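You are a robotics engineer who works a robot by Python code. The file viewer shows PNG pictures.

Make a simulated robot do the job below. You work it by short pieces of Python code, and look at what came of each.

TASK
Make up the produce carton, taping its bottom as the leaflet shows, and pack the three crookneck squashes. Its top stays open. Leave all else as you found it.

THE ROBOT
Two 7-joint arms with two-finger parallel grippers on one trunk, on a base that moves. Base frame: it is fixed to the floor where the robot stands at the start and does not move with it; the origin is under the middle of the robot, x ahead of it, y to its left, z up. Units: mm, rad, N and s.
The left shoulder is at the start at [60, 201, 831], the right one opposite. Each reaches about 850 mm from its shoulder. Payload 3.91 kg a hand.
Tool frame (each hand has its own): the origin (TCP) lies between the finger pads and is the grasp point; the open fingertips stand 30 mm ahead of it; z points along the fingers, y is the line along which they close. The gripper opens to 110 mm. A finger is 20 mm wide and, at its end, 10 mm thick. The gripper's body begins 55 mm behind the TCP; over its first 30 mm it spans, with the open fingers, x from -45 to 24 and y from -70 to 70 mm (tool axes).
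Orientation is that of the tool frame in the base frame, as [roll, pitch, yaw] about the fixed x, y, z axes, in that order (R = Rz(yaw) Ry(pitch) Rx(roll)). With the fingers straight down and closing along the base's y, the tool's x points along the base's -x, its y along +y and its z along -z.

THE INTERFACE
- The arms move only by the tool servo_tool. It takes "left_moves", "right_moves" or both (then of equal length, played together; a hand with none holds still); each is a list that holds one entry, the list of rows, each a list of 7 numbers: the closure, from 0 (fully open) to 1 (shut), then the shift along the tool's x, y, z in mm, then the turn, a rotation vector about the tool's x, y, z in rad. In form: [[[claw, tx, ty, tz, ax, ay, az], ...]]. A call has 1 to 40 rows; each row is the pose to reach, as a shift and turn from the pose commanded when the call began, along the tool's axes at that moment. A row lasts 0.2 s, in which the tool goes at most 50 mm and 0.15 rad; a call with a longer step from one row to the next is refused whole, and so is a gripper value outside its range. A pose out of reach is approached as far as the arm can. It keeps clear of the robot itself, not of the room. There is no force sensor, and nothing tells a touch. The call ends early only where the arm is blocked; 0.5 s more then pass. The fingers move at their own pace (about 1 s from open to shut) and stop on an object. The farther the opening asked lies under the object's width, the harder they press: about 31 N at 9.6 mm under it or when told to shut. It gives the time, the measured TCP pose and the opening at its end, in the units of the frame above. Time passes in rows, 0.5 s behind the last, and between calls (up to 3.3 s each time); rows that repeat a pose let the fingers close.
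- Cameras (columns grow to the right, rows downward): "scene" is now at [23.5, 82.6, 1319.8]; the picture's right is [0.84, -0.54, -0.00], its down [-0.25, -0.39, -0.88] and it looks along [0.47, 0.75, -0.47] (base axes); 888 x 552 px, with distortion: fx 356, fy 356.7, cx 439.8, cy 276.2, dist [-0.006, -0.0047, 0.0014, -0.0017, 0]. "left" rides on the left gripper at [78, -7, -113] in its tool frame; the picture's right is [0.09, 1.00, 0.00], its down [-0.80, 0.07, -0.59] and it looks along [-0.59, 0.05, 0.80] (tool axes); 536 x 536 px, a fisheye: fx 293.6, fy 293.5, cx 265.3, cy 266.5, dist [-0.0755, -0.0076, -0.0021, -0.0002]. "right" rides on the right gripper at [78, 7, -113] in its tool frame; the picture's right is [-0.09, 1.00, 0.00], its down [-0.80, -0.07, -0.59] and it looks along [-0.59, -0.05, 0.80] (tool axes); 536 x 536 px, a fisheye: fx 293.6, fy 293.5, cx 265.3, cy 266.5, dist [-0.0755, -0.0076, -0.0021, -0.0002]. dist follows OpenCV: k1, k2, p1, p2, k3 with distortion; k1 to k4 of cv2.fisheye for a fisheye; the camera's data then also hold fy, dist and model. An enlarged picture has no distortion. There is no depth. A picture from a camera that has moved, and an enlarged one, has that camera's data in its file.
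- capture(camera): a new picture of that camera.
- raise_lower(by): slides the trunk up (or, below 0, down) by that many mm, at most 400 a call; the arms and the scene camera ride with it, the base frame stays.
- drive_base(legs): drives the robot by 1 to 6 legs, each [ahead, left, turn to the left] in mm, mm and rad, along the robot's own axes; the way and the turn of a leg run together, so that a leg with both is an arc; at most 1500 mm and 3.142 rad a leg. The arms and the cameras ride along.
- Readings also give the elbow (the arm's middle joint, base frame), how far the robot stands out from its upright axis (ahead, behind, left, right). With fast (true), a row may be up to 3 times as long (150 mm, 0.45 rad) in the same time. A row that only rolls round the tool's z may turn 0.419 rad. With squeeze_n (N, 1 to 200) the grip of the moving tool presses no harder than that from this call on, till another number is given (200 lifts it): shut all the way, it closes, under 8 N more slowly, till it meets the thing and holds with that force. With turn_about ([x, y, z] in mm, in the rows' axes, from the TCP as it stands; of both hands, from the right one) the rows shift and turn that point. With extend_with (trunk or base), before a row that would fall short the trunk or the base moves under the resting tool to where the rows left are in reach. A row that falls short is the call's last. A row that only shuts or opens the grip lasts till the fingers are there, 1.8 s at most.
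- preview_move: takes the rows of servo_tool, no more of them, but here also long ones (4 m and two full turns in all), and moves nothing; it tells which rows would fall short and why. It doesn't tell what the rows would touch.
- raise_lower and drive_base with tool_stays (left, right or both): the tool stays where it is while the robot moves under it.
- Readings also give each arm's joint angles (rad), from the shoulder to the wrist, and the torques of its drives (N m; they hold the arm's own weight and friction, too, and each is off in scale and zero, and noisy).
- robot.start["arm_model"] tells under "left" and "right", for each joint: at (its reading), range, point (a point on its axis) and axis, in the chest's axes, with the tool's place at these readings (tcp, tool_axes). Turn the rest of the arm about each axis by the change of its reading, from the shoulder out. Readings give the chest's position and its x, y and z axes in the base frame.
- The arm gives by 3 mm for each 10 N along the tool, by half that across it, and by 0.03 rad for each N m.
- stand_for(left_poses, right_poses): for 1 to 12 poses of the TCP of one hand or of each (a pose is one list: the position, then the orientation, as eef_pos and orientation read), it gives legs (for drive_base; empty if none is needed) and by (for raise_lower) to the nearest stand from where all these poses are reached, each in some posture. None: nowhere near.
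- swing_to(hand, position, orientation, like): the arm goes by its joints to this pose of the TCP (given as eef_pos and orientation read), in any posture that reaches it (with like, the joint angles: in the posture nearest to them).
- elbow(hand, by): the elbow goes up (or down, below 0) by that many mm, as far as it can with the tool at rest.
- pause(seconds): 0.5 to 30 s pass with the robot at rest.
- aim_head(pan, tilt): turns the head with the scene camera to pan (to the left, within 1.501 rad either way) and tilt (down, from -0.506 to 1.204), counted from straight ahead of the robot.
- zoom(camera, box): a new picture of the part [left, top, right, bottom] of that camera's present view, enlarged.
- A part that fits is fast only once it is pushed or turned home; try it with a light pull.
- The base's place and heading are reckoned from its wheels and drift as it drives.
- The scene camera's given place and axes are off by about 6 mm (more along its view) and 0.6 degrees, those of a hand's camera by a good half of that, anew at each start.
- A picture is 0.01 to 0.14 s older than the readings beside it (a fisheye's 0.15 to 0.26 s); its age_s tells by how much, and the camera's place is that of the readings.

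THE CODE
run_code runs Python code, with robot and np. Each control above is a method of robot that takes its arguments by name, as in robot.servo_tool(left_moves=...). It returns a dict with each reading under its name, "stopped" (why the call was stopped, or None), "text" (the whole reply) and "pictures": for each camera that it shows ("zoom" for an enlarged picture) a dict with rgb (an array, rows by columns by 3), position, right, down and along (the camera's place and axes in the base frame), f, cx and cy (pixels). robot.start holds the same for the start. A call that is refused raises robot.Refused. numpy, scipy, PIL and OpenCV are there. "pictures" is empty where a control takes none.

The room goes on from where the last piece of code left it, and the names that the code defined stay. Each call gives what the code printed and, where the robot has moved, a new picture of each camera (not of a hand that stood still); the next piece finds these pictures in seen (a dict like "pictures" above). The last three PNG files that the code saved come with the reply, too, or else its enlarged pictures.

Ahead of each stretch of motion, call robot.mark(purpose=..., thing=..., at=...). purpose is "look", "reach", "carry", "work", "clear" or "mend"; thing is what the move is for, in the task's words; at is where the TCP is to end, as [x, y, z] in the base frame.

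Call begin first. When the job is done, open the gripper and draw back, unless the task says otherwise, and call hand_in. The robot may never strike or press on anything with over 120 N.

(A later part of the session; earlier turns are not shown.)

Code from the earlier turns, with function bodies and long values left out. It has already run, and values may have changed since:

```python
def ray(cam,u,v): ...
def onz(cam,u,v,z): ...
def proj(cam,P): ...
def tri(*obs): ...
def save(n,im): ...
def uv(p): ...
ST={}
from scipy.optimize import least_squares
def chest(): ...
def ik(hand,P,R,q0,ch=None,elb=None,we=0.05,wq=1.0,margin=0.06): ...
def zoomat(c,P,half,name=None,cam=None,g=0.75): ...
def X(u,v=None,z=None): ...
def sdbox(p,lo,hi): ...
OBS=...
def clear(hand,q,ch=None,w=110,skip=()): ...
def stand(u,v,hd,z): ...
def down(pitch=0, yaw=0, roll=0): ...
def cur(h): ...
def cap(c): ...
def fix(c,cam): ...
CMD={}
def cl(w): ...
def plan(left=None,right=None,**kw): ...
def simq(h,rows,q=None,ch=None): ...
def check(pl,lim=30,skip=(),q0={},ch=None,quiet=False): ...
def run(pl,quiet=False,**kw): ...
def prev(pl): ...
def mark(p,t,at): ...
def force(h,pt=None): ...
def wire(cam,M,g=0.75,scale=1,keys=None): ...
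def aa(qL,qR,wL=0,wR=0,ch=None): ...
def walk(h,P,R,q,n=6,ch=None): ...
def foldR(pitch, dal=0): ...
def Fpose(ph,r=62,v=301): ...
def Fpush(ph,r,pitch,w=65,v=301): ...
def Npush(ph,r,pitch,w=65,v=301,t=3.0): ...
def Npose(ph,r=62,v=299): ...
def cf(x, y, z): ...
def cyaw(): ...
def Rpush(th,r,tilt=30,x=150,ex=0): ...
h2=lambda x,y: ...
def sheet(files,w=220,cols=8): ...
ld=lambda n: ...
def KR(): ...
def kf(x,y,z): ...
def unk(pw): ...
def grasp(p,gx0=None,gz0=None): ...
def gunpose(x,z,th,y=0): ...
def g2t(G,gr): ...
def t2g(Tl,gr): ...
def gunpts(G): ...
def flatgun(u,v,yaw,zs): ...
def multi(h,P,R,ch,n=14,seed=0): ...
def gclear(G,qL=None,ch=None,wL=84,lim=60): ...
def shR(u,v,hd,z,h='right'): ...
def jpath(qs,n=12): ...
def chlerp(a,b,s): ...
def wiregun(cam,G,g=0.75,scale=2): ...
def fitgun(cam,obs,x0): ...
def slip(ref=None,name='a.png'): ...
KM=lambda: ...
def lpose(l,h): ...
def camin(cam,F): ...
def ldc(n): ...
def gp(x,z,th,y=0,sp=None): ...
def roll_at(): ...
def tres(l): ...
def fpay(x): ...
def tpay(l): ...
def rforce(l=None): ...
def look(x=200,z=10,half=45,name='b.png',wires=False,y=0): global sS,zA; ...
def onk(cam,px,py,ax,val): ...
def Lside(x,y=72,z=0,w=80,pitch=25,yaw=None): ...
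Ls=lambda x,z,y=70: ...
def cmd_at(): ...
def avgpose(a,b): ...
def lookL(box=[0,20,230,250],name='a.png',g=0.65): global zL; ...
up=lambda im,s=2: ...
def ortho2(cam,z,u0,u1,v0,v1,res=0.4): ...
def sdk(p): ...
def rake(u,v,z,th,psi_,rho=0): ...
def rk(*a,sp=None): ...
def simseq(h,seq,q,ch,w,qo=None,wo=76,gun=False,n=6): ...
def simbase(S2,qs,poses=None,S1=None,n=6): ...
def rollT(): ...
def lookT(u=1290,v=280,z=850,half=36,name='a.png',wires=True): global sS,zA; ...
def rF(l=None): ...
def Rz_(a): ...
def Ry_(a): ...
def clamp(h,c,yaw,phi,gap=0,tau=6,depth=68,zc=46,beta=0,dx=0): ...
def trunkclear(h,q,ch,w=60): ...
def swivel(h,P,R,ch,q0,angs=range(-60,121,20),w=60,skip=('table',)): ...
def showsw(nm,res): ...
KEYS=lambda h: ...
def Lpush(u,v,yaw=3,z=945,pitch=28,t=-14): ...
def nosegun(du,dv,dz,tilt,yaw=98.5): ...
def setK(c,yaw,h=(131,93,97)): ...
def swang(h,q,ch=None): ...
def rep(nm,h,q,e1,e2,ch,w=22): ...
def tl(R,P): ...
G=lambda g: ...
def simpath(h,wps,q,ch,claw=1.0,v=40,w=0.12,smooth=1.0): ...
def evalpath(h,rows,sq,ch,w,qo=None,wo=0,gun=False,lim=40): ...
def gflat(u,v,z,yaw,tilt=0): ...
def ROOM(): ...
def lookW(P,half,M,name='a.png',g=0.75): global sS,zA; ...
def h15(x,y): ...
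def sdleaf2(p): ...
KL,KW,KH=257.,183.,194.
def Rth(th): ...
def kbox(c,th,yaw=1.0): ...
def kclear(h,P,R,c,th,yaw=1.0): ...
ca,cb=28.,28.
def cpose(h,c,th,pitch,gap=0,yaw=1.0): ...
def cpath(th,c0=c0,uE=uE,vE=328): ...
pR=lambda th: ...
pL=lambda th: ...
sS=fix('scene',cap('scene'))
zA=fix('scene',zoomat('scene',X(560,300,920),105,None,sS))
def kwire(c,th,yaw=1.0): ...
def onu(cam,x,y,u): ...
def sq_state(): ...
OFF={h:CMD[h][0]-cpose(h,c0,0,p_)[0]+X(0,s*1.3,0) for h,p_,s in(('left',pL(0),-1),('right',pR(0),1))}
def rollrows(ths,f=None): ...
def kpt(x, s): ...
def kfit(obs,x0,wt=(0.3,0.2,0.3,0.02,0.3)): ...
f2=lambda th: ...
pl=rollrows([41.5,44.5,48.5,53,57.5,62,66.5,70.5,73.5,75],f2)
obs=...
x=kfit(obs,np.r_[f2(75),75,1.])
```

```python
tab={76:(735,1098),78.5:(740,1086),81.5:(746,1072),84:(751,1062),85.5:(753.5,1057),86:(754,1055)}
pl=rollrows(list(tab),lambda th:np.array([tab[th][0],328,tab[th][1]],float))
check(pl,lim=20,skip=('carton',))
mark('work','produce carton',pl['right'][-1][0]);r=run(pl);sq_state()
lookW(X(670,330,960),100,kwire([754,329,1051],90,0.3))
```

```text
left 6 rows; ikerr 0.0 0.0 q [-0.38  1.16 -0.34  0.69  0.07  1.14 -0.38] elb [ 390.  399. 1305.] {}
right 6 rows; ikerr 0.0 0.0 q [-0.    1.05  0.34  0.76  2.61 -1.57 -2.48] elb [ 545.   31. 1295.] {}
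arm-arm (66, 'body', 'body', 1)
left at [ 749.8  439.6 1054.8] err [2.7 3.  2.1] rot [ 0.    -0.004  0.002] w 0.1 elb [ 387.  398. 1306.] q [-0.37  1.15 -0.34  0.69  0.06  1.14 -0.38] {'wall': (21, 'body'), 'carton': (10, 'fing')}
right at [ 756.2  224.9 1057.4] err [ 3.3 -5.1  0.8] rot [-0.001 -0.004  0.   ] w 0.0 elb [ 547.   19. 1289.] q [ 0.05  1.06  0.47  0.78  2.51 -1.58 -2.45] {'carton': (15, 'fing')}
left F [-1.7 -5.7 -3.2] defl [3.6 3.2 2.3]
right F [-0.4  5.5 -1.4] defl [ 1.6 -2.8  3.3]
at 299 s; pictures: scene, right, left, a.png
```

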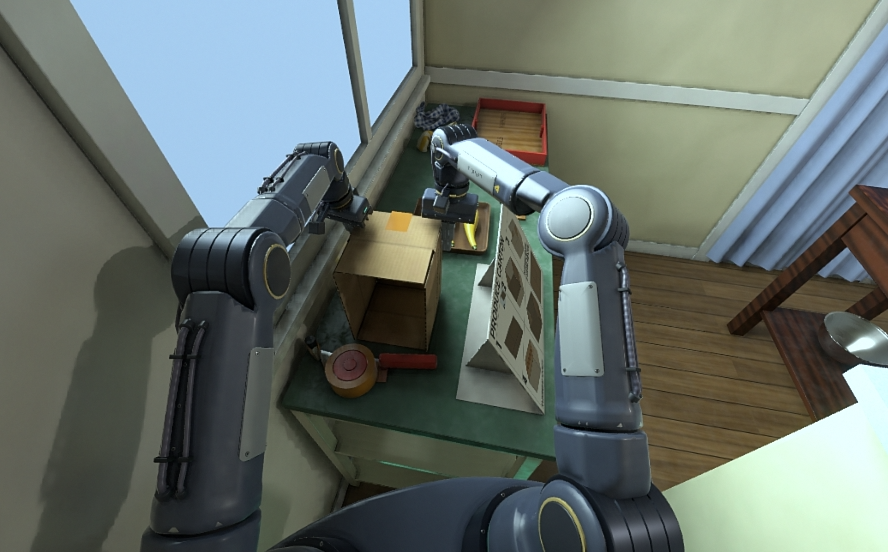

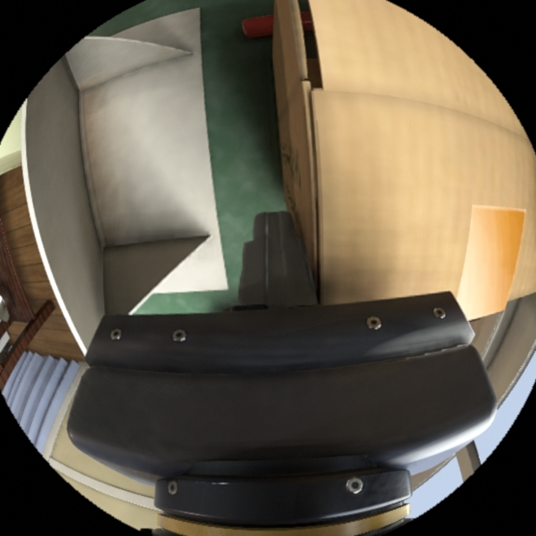

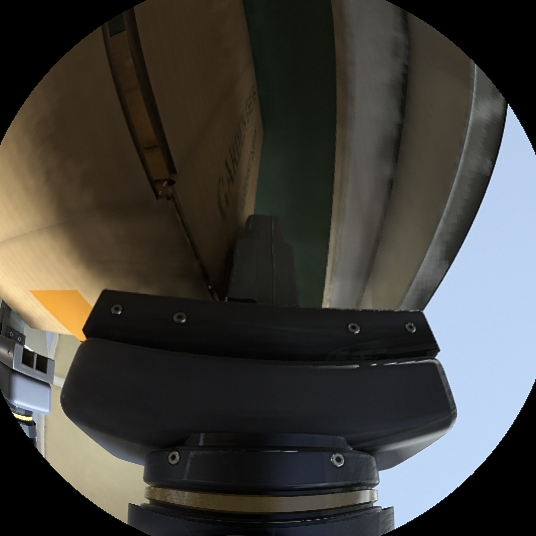

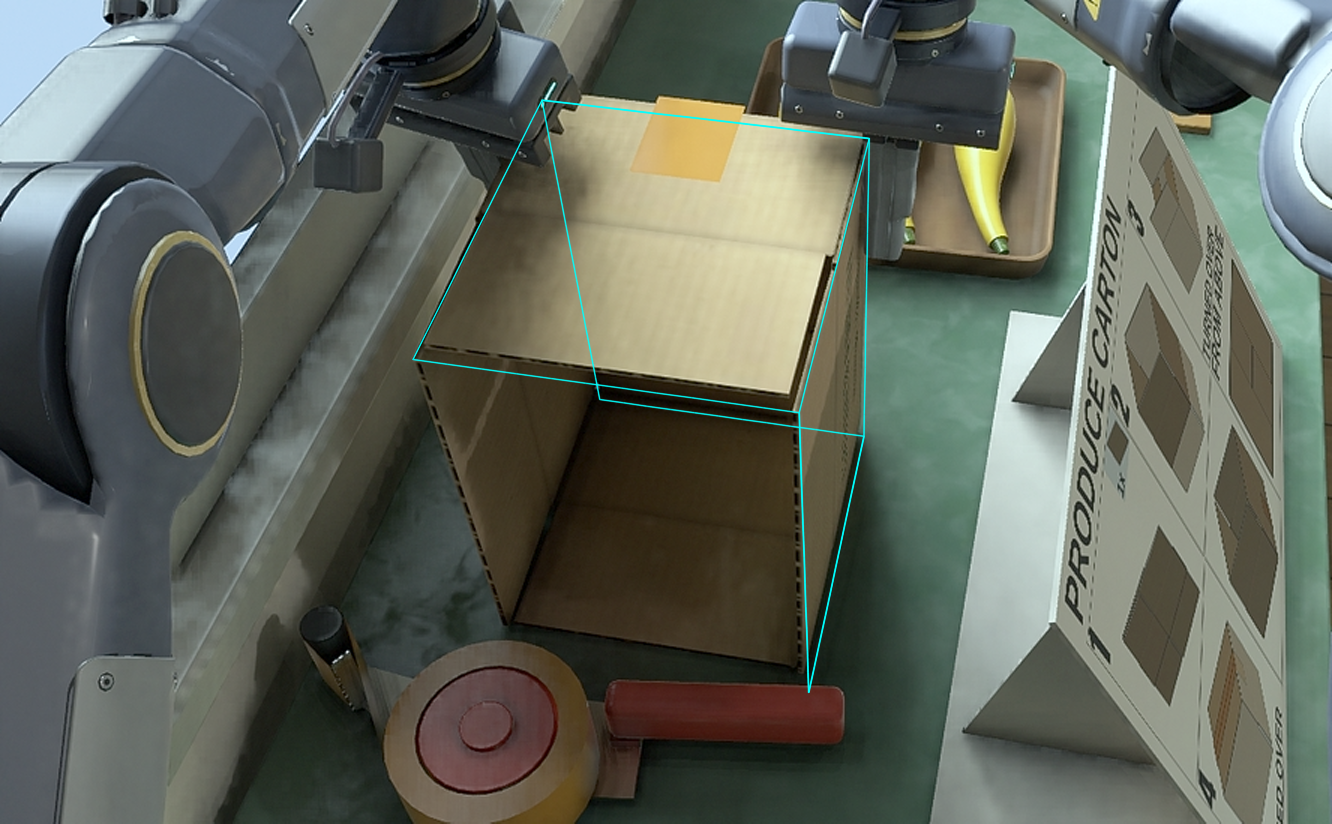

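```python
obs=[(zA,h15(417,359),(3,92,194)),(zA,h15(800,410),(3,-90,194)),(zA,h15(803,671),(254,-91,194)),(zA,h15(505,625),(254,91,194)),(zA,h15(479,214),(1,90,103)),(zA,h15(836,258),(1,-90,103)),(zA,h15(702,101),(-1,0,0))]
x=kfit(obs,np.r_[754,329,1053,88,0.3]);print(uv(kpt(x,(257,0,194))).round(1),uv(kpt(x,(257,0,0))).round(1))
print([uv(onz(zA,*h15(*p),z_)).round() for p,z_ in[((803,671),824),((505,625),824),((865,437),822),((600,398),826)]])
```

```text
[ 756.5  329.3 1059.6   88.3    0.4] [-2.8 -2.5 -2.3 -1.8  5.   0.8  4.   0.6  0.8  1.9 -2.6  1.8 -0.1  0.4]
[597.1 328.1 825.9] [791.1 329.6 831.5]
[array([600., 242., 824.]), array([599., 425., 824.]), array([782., 236., 822.]), array([779., 419., 826.])]
at 299 s; pictures: none, as the robot has not moved
```

```python
ch=chest();setK((696,329.5,953),0.4,(97,92,133))
PL,RL=CMD['left'];PR,RR=CMD['right']
wL=[(PL+X(2,5,-1),RL,1.0,4),(PL+X(0,10,8),RL,1.0,10),(X(730,444,1110),down(16,0,6),1.0,30),(X(600,432,1135),down(18,0),1.0),(X(460,420,1115),down(20,0),1.0)]
vF=240.5;pD=76
wR=[(PR+X(2,-5,-1),RR,1.0,4),(PR+X(0,-14,8),RR,1.0,10),(X(700,213,1080),down(15,0),1.0),(X(635,213,1080),down(44,0),1.0),(X(580,222,1035),down(55,0),cl(20)),(X(562,vF,980),down(63,0),cl(44),25)]
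pl=plan(left=wL,right=wR);o=check(pl,lim=25);prev(pl)
print([kclear('right',a[0],a[1],(793-28,329.5,1085-28),90,0.4)[0] for a in pl['right']])
print([trunkclear('right',x[0],ch,40) for x in simq('right',pl['right'])])
def dpose(ph,uvz): return X(*uvz),down(pD-ph,0)
tabD=[(0,(629,vF,951)),(3,(631,242,972)),(15,(642,252,1005)),(35,(662,270,1035)),(55,(684,288,1045)),(75,(706,304,1025)),(87,(717,310,1002)),(90,(719,310,988))]
q=o['right'];kc=OBS.pop('carton')
for ph,p_ in tabD:
    q,e1,e2=walk('right',*dpose(ph,p_),q,6,ch);rep(str(ph),'right',q,e1,e2,ch,4)
    cs=np.array([np.array(p_)+Ry_(ph)@[a,0,b] for a in(-30,164) for b in(-129,128)]);print('      corners',cs[:,[0,2]].round().tolist(),aa(o['left'],q))
OBS['carton']=kc
```

```text
left 17 rows; ikerr 0.0 0.0 q [-0.84  0.22 -0.59  2.03 -0.26  0.68  0.01] elb [ 122.  423. 1468.] {'wall': (15, 'body', 3), 'carton': (2, 'fing', 0)}
right 17 rows; ikerr 0.0 0.0 q [-0.47  1.02  0.19  2.17  1.1  -1.41 -0.38] elb [ 465.  125. 1350.] {'carton': (-6, 'fing', 13)}
arm-arm (66, 'body', 'body', 0)
every row is in reach
[22, 22, 25, 32, 40, 41, 41, 38, 33, 28, 23, 27, 35, 46, 57, 66, 68]
[103, 104, 104, 105, 103, 100, 96, 91, 86, 82, 77, 73, 68, 62, 58, 54, 53]
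0 err 0.0 0.0 q [-0.42  1.21  0.01  2.01  0.86 -1.52 -0.28] elb [ 488.  156. 1295.] sw 20 trunk 55 {'gun': (14, 'cam')}
      corners [[599.0, 822.0], [599.0, 1079.0], [793.0, 822.0], [793.0, 1079.0]] (107, 'body', 'fa')
3 err 0.0 0.0 q [-0.42  1.11  0.04  2.03  0.9  -1.45 -0.35] elb [ 483.  137. 1322.] sw 21 trunk 57 {'gun': (37, 'cam')}
      corners [[594.0, 845.0], [608.0, 1101.0], [788.0, 835.0], [801.0, 1091.0]] (103, 'body', 'fa')
15 err 0.0 0.0 q [-0.38  0.91  0.12  2.    1.07 -1.18 -0.62] elb [ 472.   85. 1368.] sw 23 trunk 63 {}
      corners [[580.0, 888.0], [646.0, 1136.0], [767.0, 838.0], [834.0, 1086.0]] (64, 'body', 'wr')
35 err 0.0 0.0 q [-0.26  0.77  0.26  1.78  1.57 -0.94 -1.22] elb [ 471.   34. 1387.] sw 28 trunk 74 {}
      corners [[563.0, 947.0], [711.0, 1157.0], [722.0, 835.0], [870.0, 1046.0]] (38, 'body', 'wr')
55 err 0.0 0.0 q [-0.11  0.85  0.44  1.44  2.04 -1.07 -1.78] elb [ 504.   20. 1356.] sw 38 trunk 88 {}
      corners [[561.0, 996.0], [772.0, 1143.0], [672.0, 837.0], [883.0, 984.0]] (96, 'body', 'wr')
75 err 0.0 0.0 q [-0.04  1.08  0.55  1.02  2.3  -1.36 -2.12] elb [ 543.   44. 1293.] sw 47 trunk 96 {}
      corners [[574.0, 1021.0], [822.0, 1087.0], [624.0, 833.0], [872.0, 900.0]] (134, 'body', 'cam')
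87 err 0.0 0.0 q [-0.05  1.26  0.58  0.69  2.39 -1.57 -2.28] elb [ 556.   73. 1241.] sw 51 trunk 95 {}
      corners [[587.0, 1025.0], [843.0, 1039.0], [597.0, 831.0], [853.0, 845.0]] (168, 'body', 'cam')
90 err 0.0 0.0 q [-0.05  1.32  0.59  0.61  2.4  -1.62 -2.32] elb [ 559.   82. 1223.] sw 52 trunk 94 {}
      corners [[590.0, 1018.0], [847.0, 1018.0], [590.0, 824.0], [847.0, 824.0]] (180, 'body', 'cam')
at 299 s; pictures: scene
```

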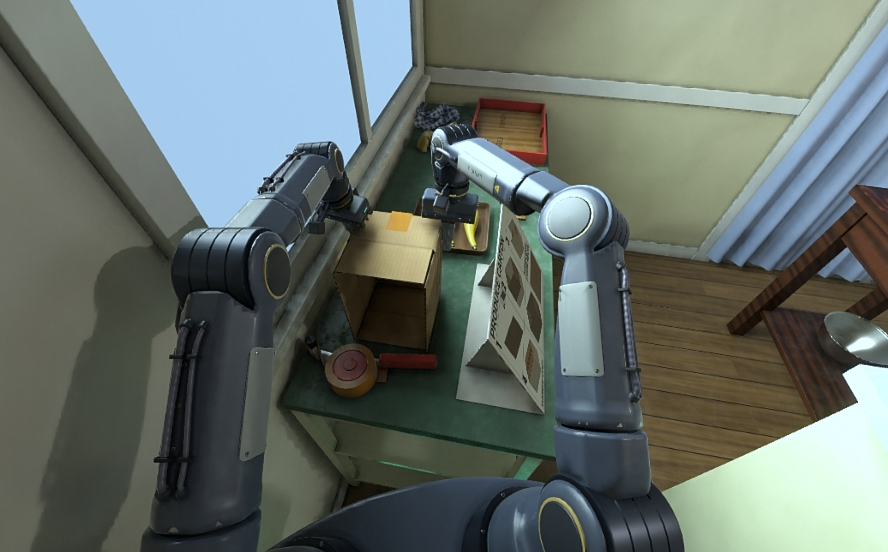

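```python
wL[-1]=(X(450,428,1118),down(20,0),1.0)
wR=[(PR+X(2,-5,-1),RR,1.0,4),(PR+X(0,-14,8),RR,1.0,10),(X(700,212,1080),down(15,0),1.0),(X(632,211,1080),down(43,0),1.0),(X(568,212,1035),down(52,0),1.0),(X(553,226,998),down(58,0),cl(24),25),(X(560,vF,978),down(63,0),cl(44),20)]
pl=plan(left=wL,right=wR);o=check(pl,lim=25)
print([(clear('right',x[0],ch,110*(1-x[3]))['carton'][0],trunkclear('right',x[0],ch,40)) for x in simq('right',pl['right'])])
mark('clear','produce carton',pl['right'][-1][0]);r=run(pl)
lookW(X(670,330,960),100,kwire([765,329.5,1051],90,0.3))
```

```text
left 18 rows; ikerr 0.0 0.0 q [-0.83  0.17 -0.59  2.05 -0.28  0.7   0.01] elb [ 110.  429. 1467.] {'wall': (15, 'body', 4), 'carton': (2, 'fing', 0)}
right 18 rows; ikerr 0.0 0.0 q [-0.48  1.02  0.18  2.17  1.1  -1.41 -0.37] elb [ 464.  129. 1349.] {'carton': (-4, 'fing', 0), 'leaf': (19, 'body', 12)}
arm-arm (66, 'body', 'body', 0)
[(-4, 103), (-1, 104), (3, 104), (8, 105), (10, 104), (12, 101), (14, 97), (15, 92), (14, 87), (14, 83), (13, 78), (12, 74), (15, 70), (13, 65), (12, 60), (14, 55), (10, 52), (9, 52)]
left at [ 449.3  427.2 1119.9] err [-0.7 -0.8  1.9] rot [ 0.001  0.002 -0.   ] w 0.1 elb [ 105.  428. 1466.] q [-0.87  0.18 -0.63  2.05 -0.28  0.71  0.01] {}
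right at [562.3 236.8 976.9] err [ 2.3 -3.7 -1.1] rot [ 0.001  0.001 -0.002] w 43.8 elb [ 457.  130. 1357.] q [-0.5   1.02  0.14  2.18  1.1  -1.38 -0.34] {'carton': (9, 'fing')}
at 303 s; pictures: scene, right, left, a.png
```

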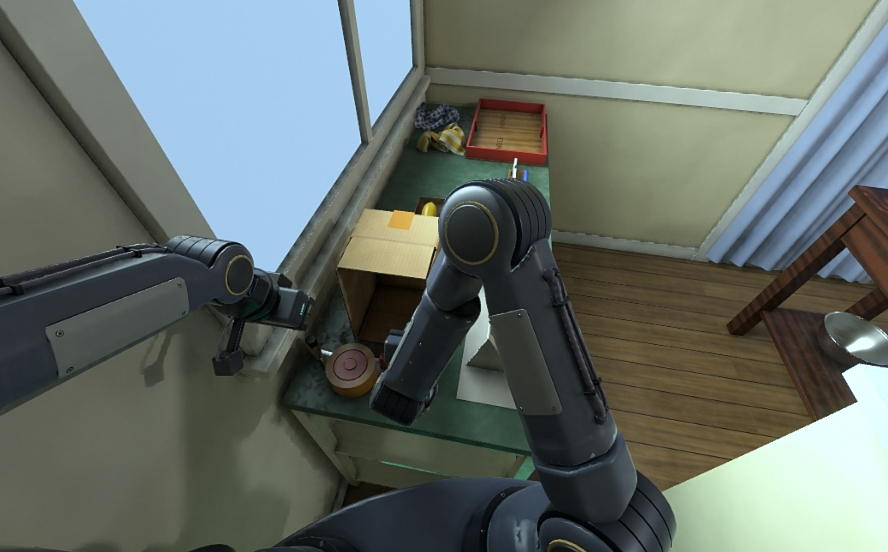

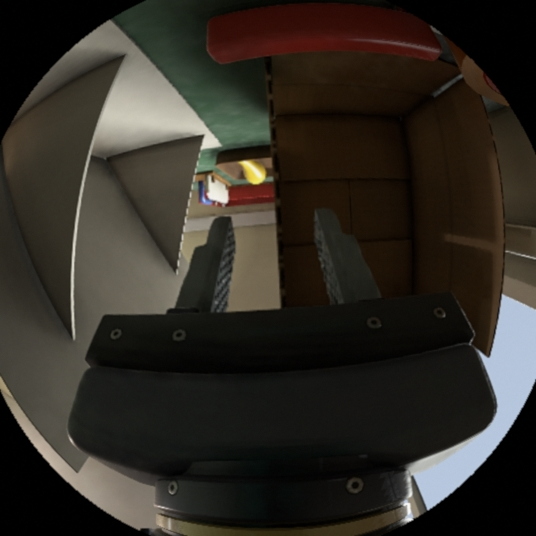

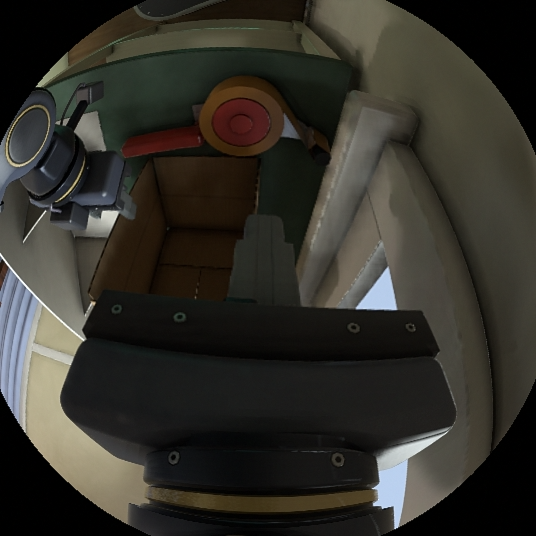

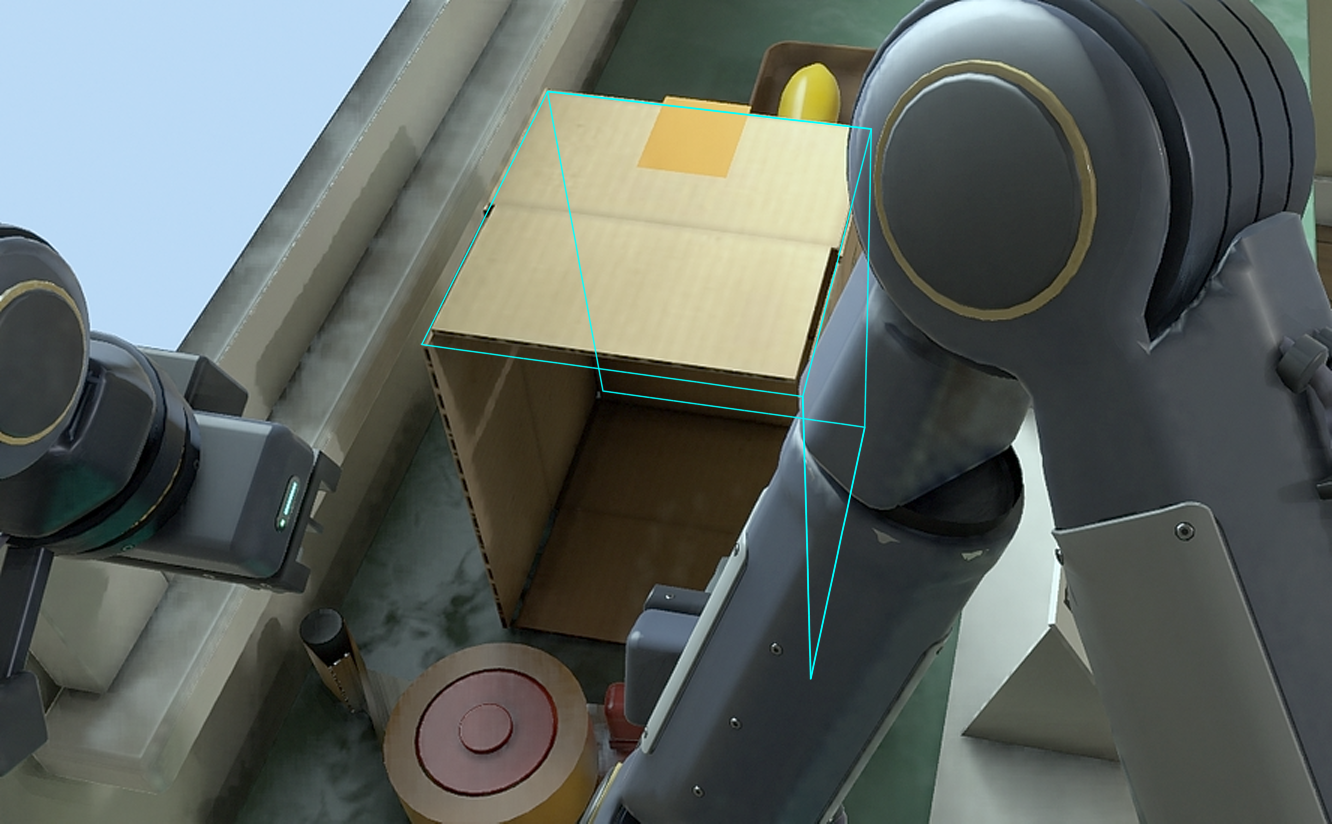

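```python
cR=fix('right',cap('right'));cL=fix('left',cap('left'))
print([onu(cR,*p,599).round(1) for p in[(269,70),(273,140),(277,200),(282,295)]],uv(cR['position']).round(1))
print([uv(onz(cL,*p,z_)).round(1) for p,z_ in[((146,158),823),((91,297),1077)]])
wG=[(X(595,241.5,963),down(70,0),cl(40),20),(X(628,242,953),down(76,0),cl(30),15)]
pl=plan(right=wG);check(pl,lim=25)
```

```text
[array([599. , 244.4, 858. ]), array([599. , 242.3, 911. ]), array([599. , 241.5, 948.5]), array([ 599. ,  240.3, 1005.8])] [426.2 242.3 958.4]
[array([602.3, 232.4, 823. ]), array([ 613.6,  231.7, 1077. ])]
right 7 rows; ikerr 0.0 0.0 q [-0.46  1.21 -0.03  2.    0.88 -1.49 -0.25] elb [ 477.  164. 1301.] {'carton': (-33, 'fing', 3), 'gun': (16, 'cam', 6)}
arm-arm (99, 'body', 'fa', 0)
at 303 s; pictures: none, as the robot has not moved
```

```python
vF=244.5
wG=[(X(593,243.5,964),down(70,0),cl(40),22),(X(626,vF,953),down(76,0),cl(26),16)]
pl=plan(right=wG);P,R,_=pl['right'][-1];pl['right']+= [(P,R,1.0)]
mark('reach','produce carton',P);r=run(pl,squeeze_n=200);print(force('right'))
```

```text
right at [627.4 242.4 951.3] err [ 1.4 -2.1 -1.7] rot [0.007 0.001 0.003] w 2.9 elb [ 476.  167. 1300.] q [-0.47  1.21 -0.04  2.01  0.88 -1.49 -0.24] {'gun': (17, 'cam'), 'carton': (-16, 'fing')}
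[-1.4  0.6 -0.6]
at 305 s; pictures: scene, right
```

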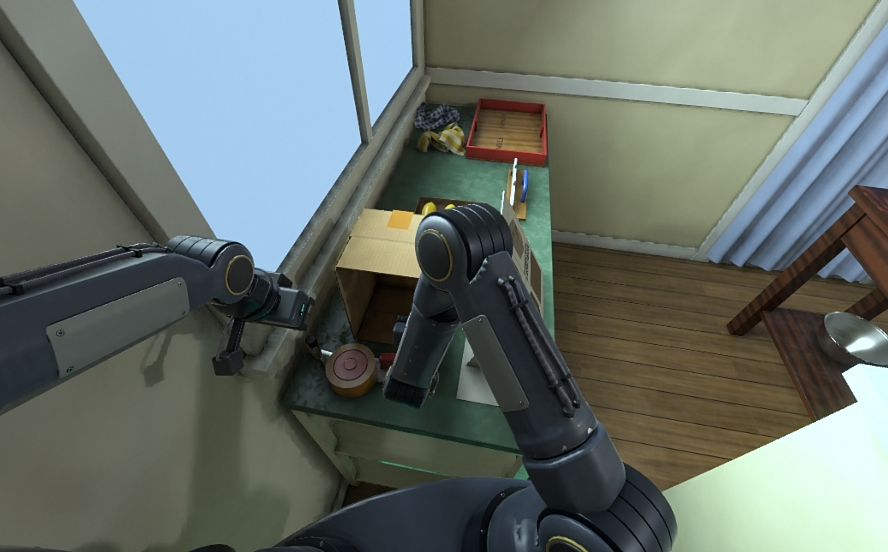

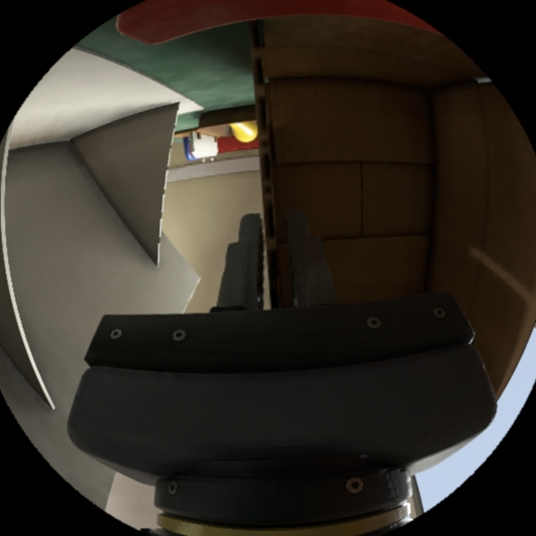

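```python
tabD=[(2,(628,246,972),15),(14,(640,254,1008),25),(35,(661,270,1043),30),(55,(683,286,1056),30),(75,(705,300,1042),30),(90,(716,306,1018),20)]
pl=plan(right=[dpose(ph,p_)+(1.0,sp) for ph,p_,sp in tabD],w=0.085)
check(pl,lim=25,skip=('carton',));prev(pl)
mark('work','produce carton',pl['right'][-1][0]);r=run(pl);print(force('right'))
def upw(u0,v0,z0,yaw=0):  # upright carton: near/leaflet-side bottom corner
    f=lambda a,b,c:X(np.array([u0,v0,z0])+Rz_(yaw)@[a*KL,b*KW,c])
    return {'w1':np.array([f(0,0,KH),f(1,0,KH),f(1,1,KH),f(0,1,KH)]),'w2':np.array([f(0,0,0),f(0,1,0),f(0,1,KH),f(0,0,KH)]),'w3':np.array([f(0,0,0),f(1,0,0),f(1,0,KH),f(1,0,0)])}
p=uv(cur('right')[0]);lookW(X(700,380,940),100,upw(p[0]-129,p[1]-2,p[2]-165.5))
```

```text
right 22 rows; ikerr 0.0 0.0 q [-0.06  1.26  0.56  0.62  2.45 -1.65 -2.32] elb [ 553.   79. 1243.] {'gun': (20, 'cam', 0)}
arm-arm (45, 'body', 'wr', 7)
every row is in reach
right at [ 714.9  301.8 1016. ] err [-1.1 -4.2 -2. ] rot [ 0.003 -0.01  -0.004] w 2.9 elb [ 554.   72. 1248.] q [-0.06  1.23  0.53  0.67  2.48 -1.62 -2.32] {'carton': (-74, 'fing')}
[0.8 1.9 1.2]
at 310 s; pictures: scene, right, a.png
```

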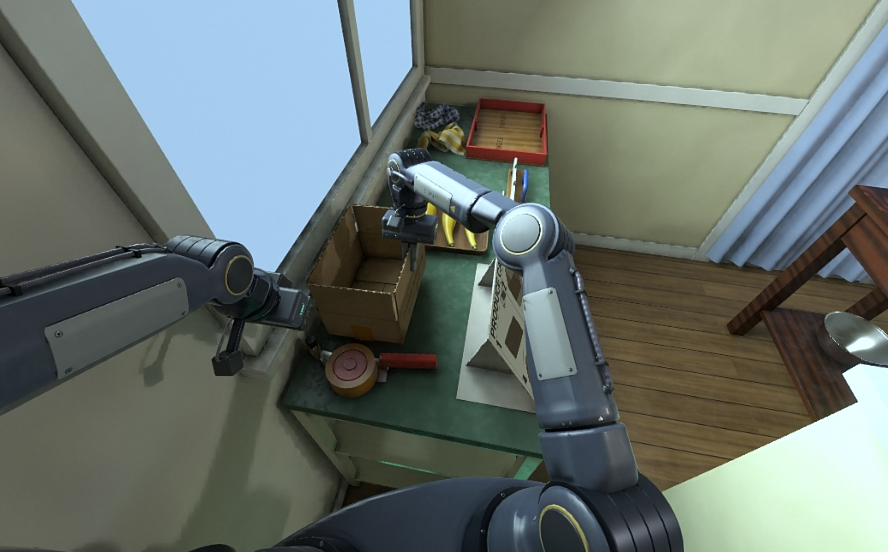

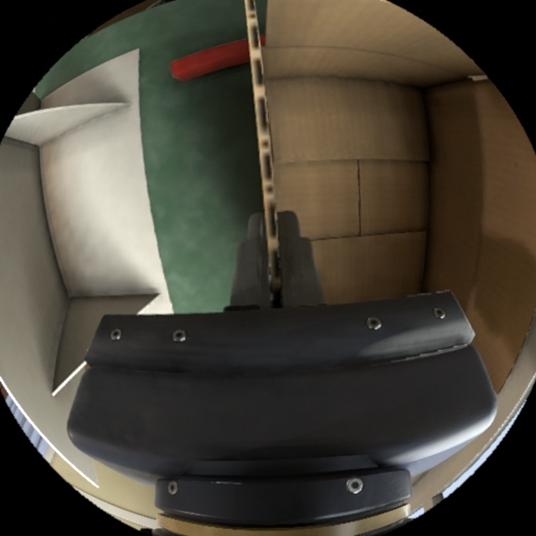

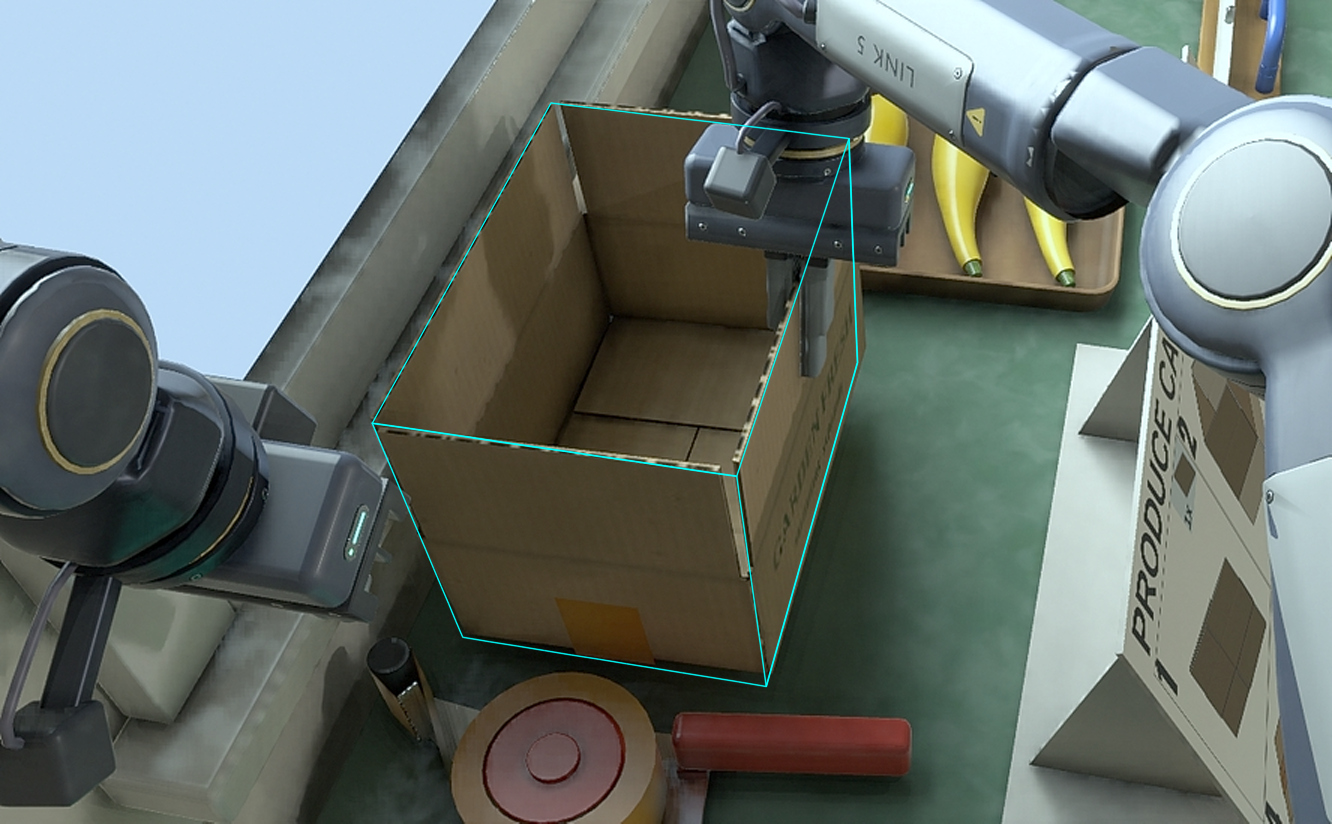

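```python
setK((590+128.5,308+91.5,919),0,(128.5,91.5,97))
q0=np.array([1.31,0.5,0.26,1.66,0.3,0.37,-0.3])
for S in [(124,210,70,1140),(124,210,70,1080),(124,225,75,1110),(124,200,80,1110)]:
    S3=stand(*S);print('==',S,uv(shR(*S)).round())
    for nm,g in [('L',(1058,343,848,15)),('M',(1060,274,848,15)),('R',(1062,205,848,15))]:
        for p_ in (30,):
            P,R=X(*g[:3]),down(p_,g[3]);q,e1,e2=ik('right',P,R,np.array([1.2,1.2,0.0,0.6,0,0.5,0]),S3);rep(nm+str(p_),'right',q,e1,e2,S3,70)
    for u_ in (1150,1190,1205):
        P,R=Lpush(u_,266,-2,838,72,0);q,e1,e2=ik('right',P,R,np.array([1.2,1.7,0.0,0.3,0,0.0,0]),S3);rep('push%d'%u_,'right',q,e1,e2,S3,100)
```

```text
== (124, 210, 70, 1140) [ 334.  196. 1140.]
L30 err 0.01804932854589689 7.811587409541209e-05 q [ 1.03  1.35 -0.06  0.2  -0.08  0.76 -0.08] elb [ 666.  256. 1113.] sw 7 trunk 160 {'table': (-3, 'fing'), 'tray': (-29, 'fing'), 'carton': (-4, 'fa')}
M30 err 0.006357737441991781 3.164506047026389e-05 q [ 1.15  1.26  0.01  0.36 -0.05  0.69 -0.22] elb [ 672.  215. 1137.] sw 9 trunk 163 {'table': (-3, 'fing'), 'leaf': (37, 'el'), 'tray': (-29, 'fing'), 'carton': (39, 'fa')}
R30 err 0.0064133647556189515 3.61847813347496e-05 q [ 1.27  1.25  0.08  0.36 -0.01  0.71 -0.37] elb [ 671.  176. 1137.] sw 11 trunk 164 {'table': (-3, 'fing'), 'leaf': (6, 'el'), 'tray': (-29, 'fing')}
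push1150 err 0.014427819846126073 0.00013242446069970177 q [ 1.12  1.48 -0.05  0.34  0.54 -0.3  -0.58] elb [ 662.  233. 1066.] sw 6 trunk 159 {'table': (-51, 'cam'), 'leaf': (42, 'el'), 'tray': (-42, 'j7'), 'carton': (0, 'fa')}
push1190 err 27.950607242288736 0.018830702513669723 q [ 1.15  1.57  0.23  0.09  0.67 -0.17 -1.  ] elb [ 654.  228. 1035.] sw 22 trunk 156 {'table': (-40, 'cam'), 'leaf': (41, 'ua'), 'tray': (-38, 'cam'), 'carton': (6, 'fa')}
push1205 err 41.75665384749814 0.02538791116326522 q [ 1.15  1.56  0.2   0.09  0.71 -0.15 -1.01] elb [ 655.  227. 1038.] sw 20 trunk 156 {'table': (-36, 'cam'), 'leaf': (40, 'ua'), 'tray': (-43, 'cam'), 'carton': (8, 'fa')}
== (124, 210, 70, 1080) [ 334.  196. 1080.]
L30 err 0.005815703953616201 3.275843845687645e-05 q [ 1.01  1.18 -0.06  0.37 -0.1   0.77 -0.06] elb [ 666.  252. 1111.] sw 7 trunk 160 {'table': (-3, 'fing'), 'tray': (-29, 'fing'), 'carton': (-5, 'fa')}
M30 err 0.0026433811852871946 1.9195730958394227e-05 q [ 1.13  1.11  0.01  0.48 -0.06  0.72 -0.2 ] elb [ 668.  211. 1128.] sw 9 trunk 162 {'table': (-3, 'fing'), 'leaf': (30, 'el'), 'tray': (-29, 'fing'), 'carton': (38, 'fa')}
R30 err 0.0027653153619149953 2.431465854202869e-05 q [ 1.26  1.1   0.08  0.48 -0.02  0.74 -0.34] elb [ 668.  173. 1127.] sw 11 trunk 163 {'table': (-3, 'fing'), 'leaf': (-2, 'el'), 'tray': (-29, 'fing')}
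push1150 err 0.005040768693647308 9.689271125970704e-05 q [ 1.04  1.27 -0.27  0.6   0.53 -0.31 -0.36] elb [ 668.  249. 1078.] sw -5 trunk 161 {'table': (-51, 'cam'), 'tray': (-42, 'j7'), 'carton': (-5, 'fa')}
push1190 err 9.525113408079322 0.007275673259628242 q [ 1.14  1.49  0.49  0.09  0.93 -0.17 -1.52] elb [ 661.  227. 1000.] sw 37 trunk 159 {'table': (-49, 'cam'), 'tray': (-39, 'j7'), 'carton': (4, 'fa')}
push1205 err 23.609962110397696 0.016331651294675512 q [ 1.14  1.49  0.46  0.09  0.96 -0.16 -1.53] elb [ 662.  225. 1002.] sw 35 trunk 159 {'table': (-45, 'cam'), 'leaf': (44, 'ua'), 'tray': (-36, 'j7'), 'carton': (7, 'fa')}
== (124, 225, 75, 1110) [ 334.  230. 1110.]
L30 err 0.0043507927440451675 2.4291107570923115e-05 q [ 1.16  1.18 -0.02  0.41 -0.06  0.7  -0.14] elb [ 670.  268. 1132.] sw 7 trunk 163 {'table': (-3, 'fing'), 'tray': (-29, 'fing'), 'carton': (0, 'fa')}
M30 err 0.002900988672979909 2.231980739013611e-05 q [ 1.29  1.15  0.06  0.47 -0.02  0.69 -0.28] elb [ 671.  227. 1139.] sw 9 trunk 164 {'table': (-3, 'fing'), 'tray': (-29, 'fing'), 'carton': (36, 'fa')}
R30 err 0.0042500680014186925 3.31556749373016e-05 q [ 1.41  1.16  0.12  0.41  0.03  0.74 -0.43] elb [ 670.  190. 1131.] sw 10 trunk 164 {'table': (-3, 'fing'), 'leaf': (13, 'el'), 'tray': (-29, 'fing')}
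push1150 err 0.004192118288049636 6.06636494719108e-05 q [ 1.21  1.32 -0.18  0.54  0.35 -0.32 -0.23] elb [ 670.  260. 1082.] sw -4 trunk 163 {'table': (-51, 'cam'), 'tray': (-42, 'j7'), 'carton': (-9, 'fa')}
push1190 err 14.943757271765046 0.007173851636268586 q [ 1.27  1.51  0.21  0.09  0.8  -0.12 -1.09] elb [ 659.  247. 1018.] sw 18 trunk 159 {'table': (-46, 'cam'), 'tray': (-37, 'j7'), 'carton': (-8, 'el')}
push1205 err 29.072525931943623 0.012538484818222912 q [ 1.27  1.51  0.17  0.09  0.84 -0.11 -1.09] elb [ 660.  246. 1020.] sw 16 trunk 159 {'table': (-42, 'cam'), 'tray': (-37, 'cam'), 'carton': (-8, 'el')}
== (124, 200, 80, 1110) [ 333.  223. 1110.]
L30 err 0.0054446327121699745 2.9220506887141606e-05 q [ 1.24  1.19 -0.01  0.38 -0.04  0.72 -0.13] elb [ 668.  267. 1127.] sw 6 trunk 164 {'table': (-3, 'fing'), 'tray': (-29, 'fing'), 'carton': (-1, 'fa')}
M30 err 0.00328315527251028 2.425986200557278e-05 q [ 1.37  1.15  0.06  0.45  0.    0.7  -0.28] elb [ 670.  227. 1137.] sw 8 trunk 164 {'table': (-3, 'fing'), 'tray': (-29, 'fing'), 'carton': (36, 'fa')}
R30 err 0.004388644537082266 3.4167866621384064e-05 q [ 1.49  1.16  0.13  0.4   0.05  0.74 -0.42] elb [ 669.  189. 1129.] sw 9 trunk 164 {'table': (-3, 'fing'), 'leaf': (12, 'el'), 'tray': (-29, 'fing')}
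push1150 err 0.003653504467532168 7.006896852863973e-05 q [ 1.28  1.33 -0.19  0.52  0.4  -0.3  -0.25] elb [ 668.  260. 1079.] sw -6 trunk 164 {'table': (-51, 'cam'), 'tray': (-42, 'j7'), 'carton': (-9, 'fa')}
push1190 err 16.516503313669087 0.008559221904931566 q [ 1.34  1.51  0.26  0.09  0.82 -0.13 -1.13] elb [ 658.  243. 1018.] sw 19 trunk 159 {'table': (-46, 'cam'), 'tray': (-36, 'j7'), 'carton': (-5, 'el')}
push1205 err 30.622840763136832 0.014316649232597636 q [ 1.34  1.5   0.22  0.09  0.86 -0.11 -1.13] elb [ 659.  243. 1020.] sw 17 trunk 160 {'table': (-42, 'cam'), 'tray': (-37, 'cam'), 'carton': (-4, 'el')}
at 310 s; pictures: none, as the robot has not moved
```

```python
print(ST['stands out'])
pl=plan(right=[dpose(90,(718,315,1005))+(1.0,12),dpose(90,(719,318,995))+(1.0,8),dpose(90,(719,318,989))+(1.0,5)])
F1=force('right');mark('carry','produce carton',pl['right'][-1][0]);r=run(pl);print(force('right')-F1)
p=uv(cur('right')[0]);lookW(X(700,380,920),100,upw(p[0]-129,p[1]-2,822))
```

```text
[717.0, 287.0, 337.0, 304.0]
right at [720.1 310.8 985.1] err [ 1.1 -7.2 -3.9] rot [-0.01  -0.007 -0.007] w 2.9 elb [ 557.   87. 1225.] q [-0.07  1.31  0.52  0.6   2.46 -1.61 -2.33] {'carton': (-15, 'fing')}
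[2.  9.7 0.9]
at 312 s; pictures: scene, right, a.png
```

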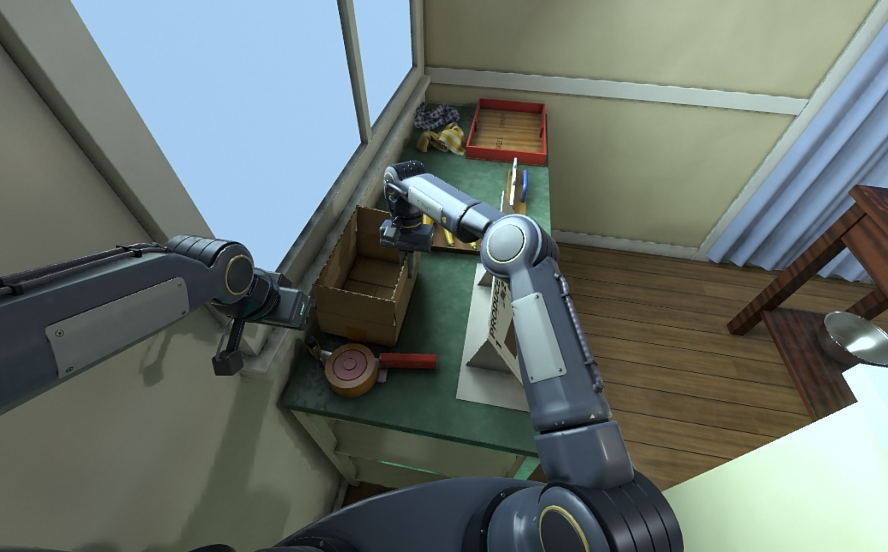

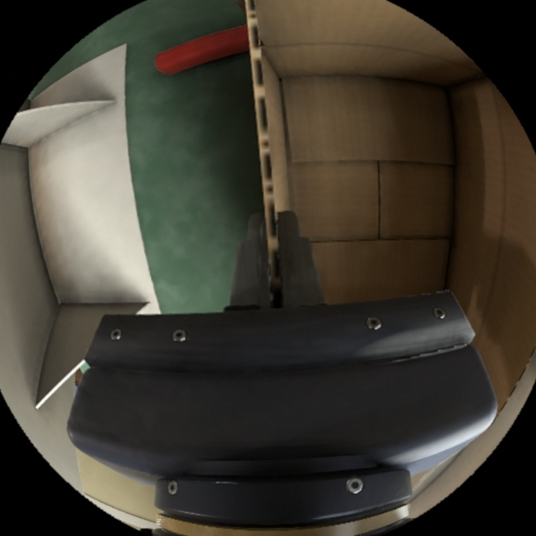

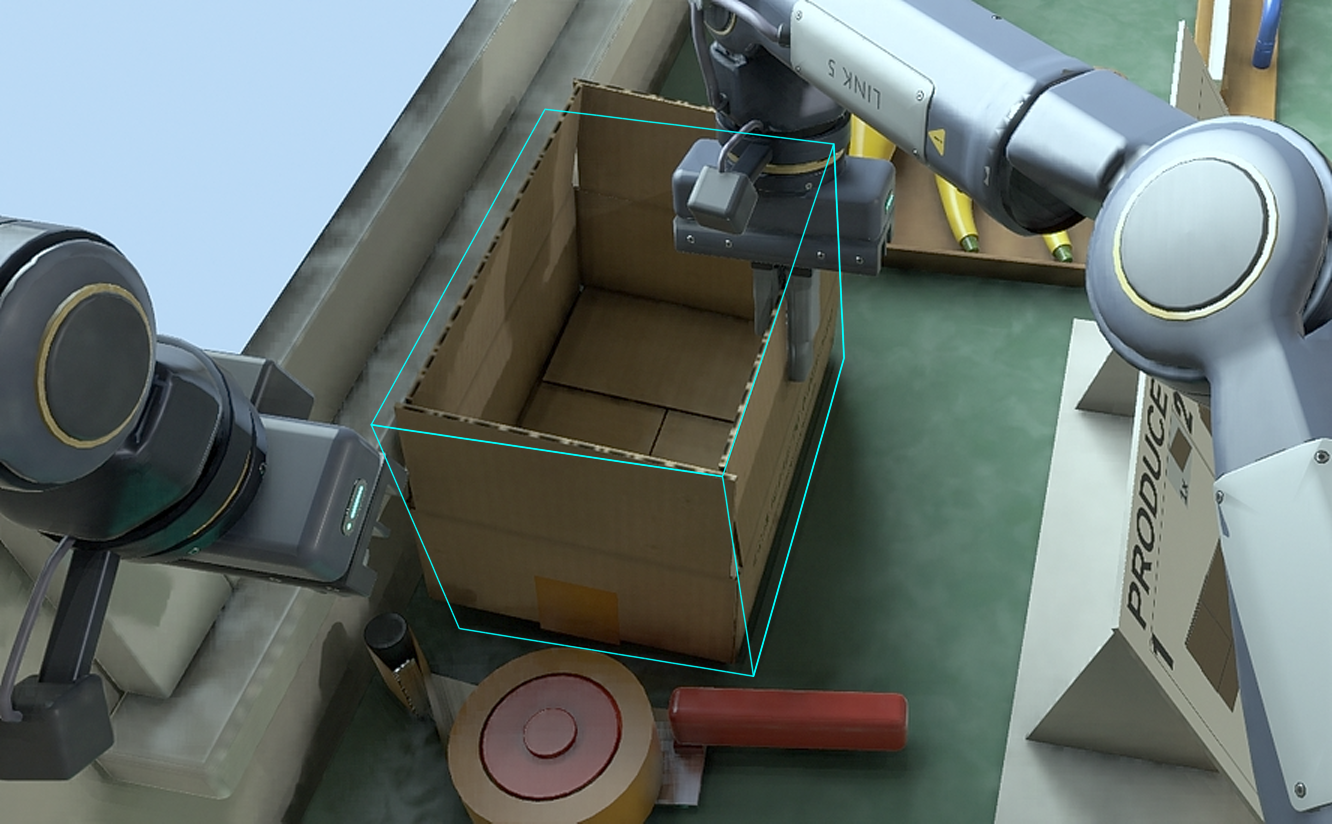

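```python
cL=fix('left',cap('left'));zL=fix('left',zoomat('left',X(620,470,950),90,None,cL))
sl=lambda v,z:np.array([X(400,v,z),X(1000,v,z)])
M={'b1':sl(504,978),'b2':sl(504,925),'t':sl(534,978),**upw(591,309,822)}
zS=fix('scene',zoomat('scene',X(600,470,930),50,None,sS))
save('a.png',wire(zS,M,0.6,1.5));save('b.png',wire(zL,M,0.6,1.7))
```

```text
at 312 s; pictures: a.png, b.png
```

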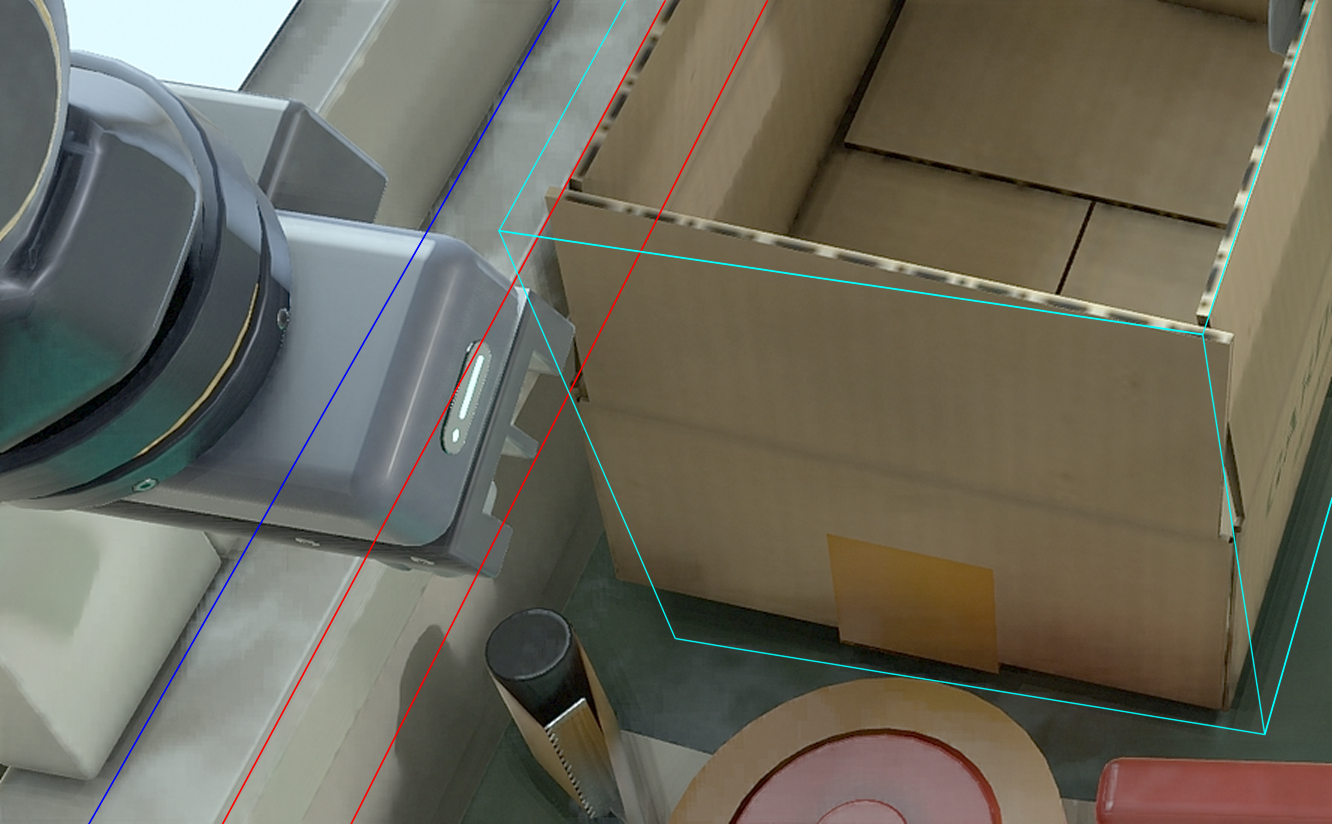

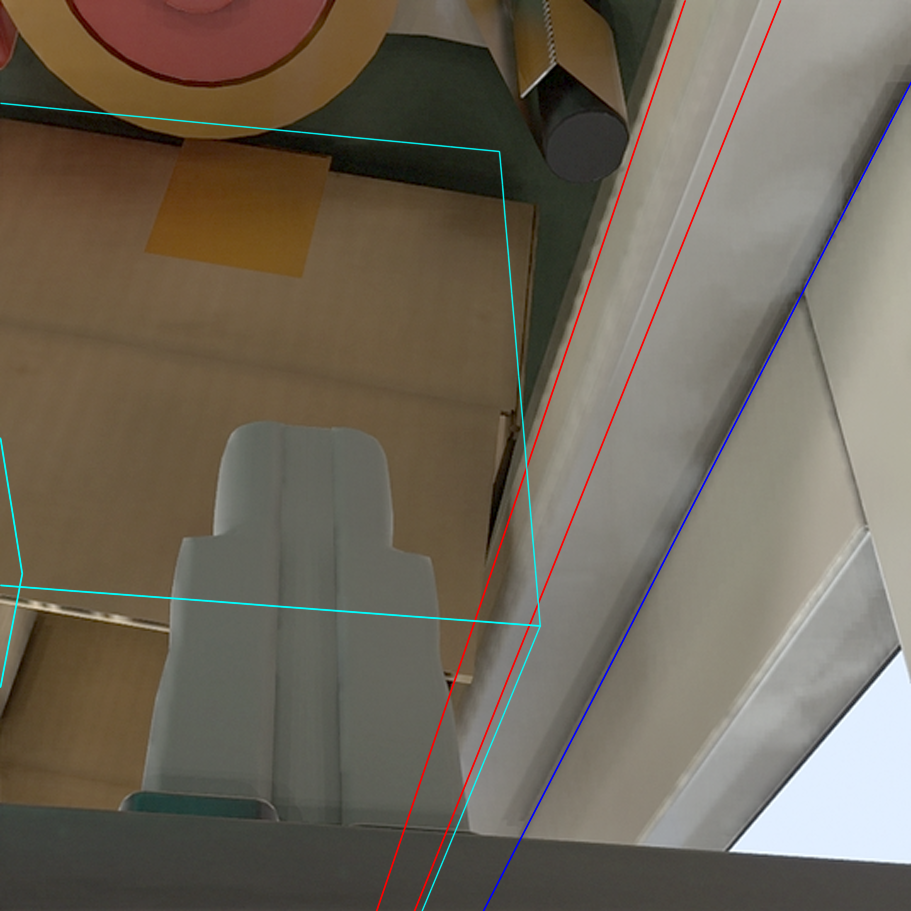

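```python
h17=lambda x,y:((x+0.5)/1.7-0.5,(y+0.5)/1.7-0.5)
def tri2(*obs):
    A_=[];b=[]
    for c,x,y in obs:
        o,d=ray(c,x,y);o=uv(o)[1:];d=uv(d)[1:];n=np.array([-d[1],d[0]])/np.linalg.norm(d);A_.append(n);b.append(n@o)
    return np.linalg.lstsq(np.array(A_),np.array(b),rcond=None)[0].round(1)
print('top edge',tri2((zL,*h17(688,170)),(zS,*h15(300,720))),'lower',tri2((zL,*h17(590,220)),(zS,*h15(405,640))))
for nm,a,b in [('bottom-left',(537,204),(618,579)),('crease-left',(512,412),(584,400)),('flap-left',(471,680),(548,193)),('tape l',(303,277),(828,535))]:
    p,e=tri((zL,*h17(*a)),(zS,*h15(*b)));print(nm,uv(p).round(1),e)
print(uv(onz(zS,*h15(1227,709),824)).round(1), onu(zS,*h15(1227,709),592).round(1))
for z_ in (940,955,965,978): print(z_,uv(onz(zL,*h17(688,170),z_)).round()[1],uv(onz(zL,*h17(590,220),z_)).round()[1])
```

```text
top edge [500.2 975.6] lower [482.2 981.4]
bottom-left [592.6 503.8 847.5] [0.9, 0.9]
crease-left [593.4 490.1 940.5] [0.3, 0.3]
flap-left [ 591.8  474.1 1033.4] [0.2, 0.2]
tape l [590.4 428.6 895.1] [0.5, 0.5]
[596.1 321.4 824. ] [592.  319.7 831.5]
940 513.0 494.0
955 508.0 490.0
965 504.0 487.0
978 499.0 483.0
at 312 s; pictures: none, as the robot has not moved
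```

```python
OBS['sill']=lambda p:sdbox(p,[390,493,925],[1950,600,978])
pl=plan(right=[dpose(90,(719,305,996))+(1.0,7),dpose(90,(719,305,990))+(1.0,4)])
mark('mend','produce carton',pl['right'][-1][0]);r=run(pl);print(force('right')-F1)
p=uv(cur('right')[0]);lookW(X(700,380,920),100,upw(p[0]-129,p[1]-2,822))
```

```text
right at [720.2 302.7 988.2] err [ 1.2 -2.3 -1.8] rot [-0.002  0.001  0.001] w 2.9 elb [ 555.   75. 1231.] q [-0.04  1.29  0.53  0.65  2.46 -1.6  -2.34] {'carton': (-7, 'fing')}
[-0.5 -0.2 -0.5]
at 313 s; pictures: scene, right, a.png
```

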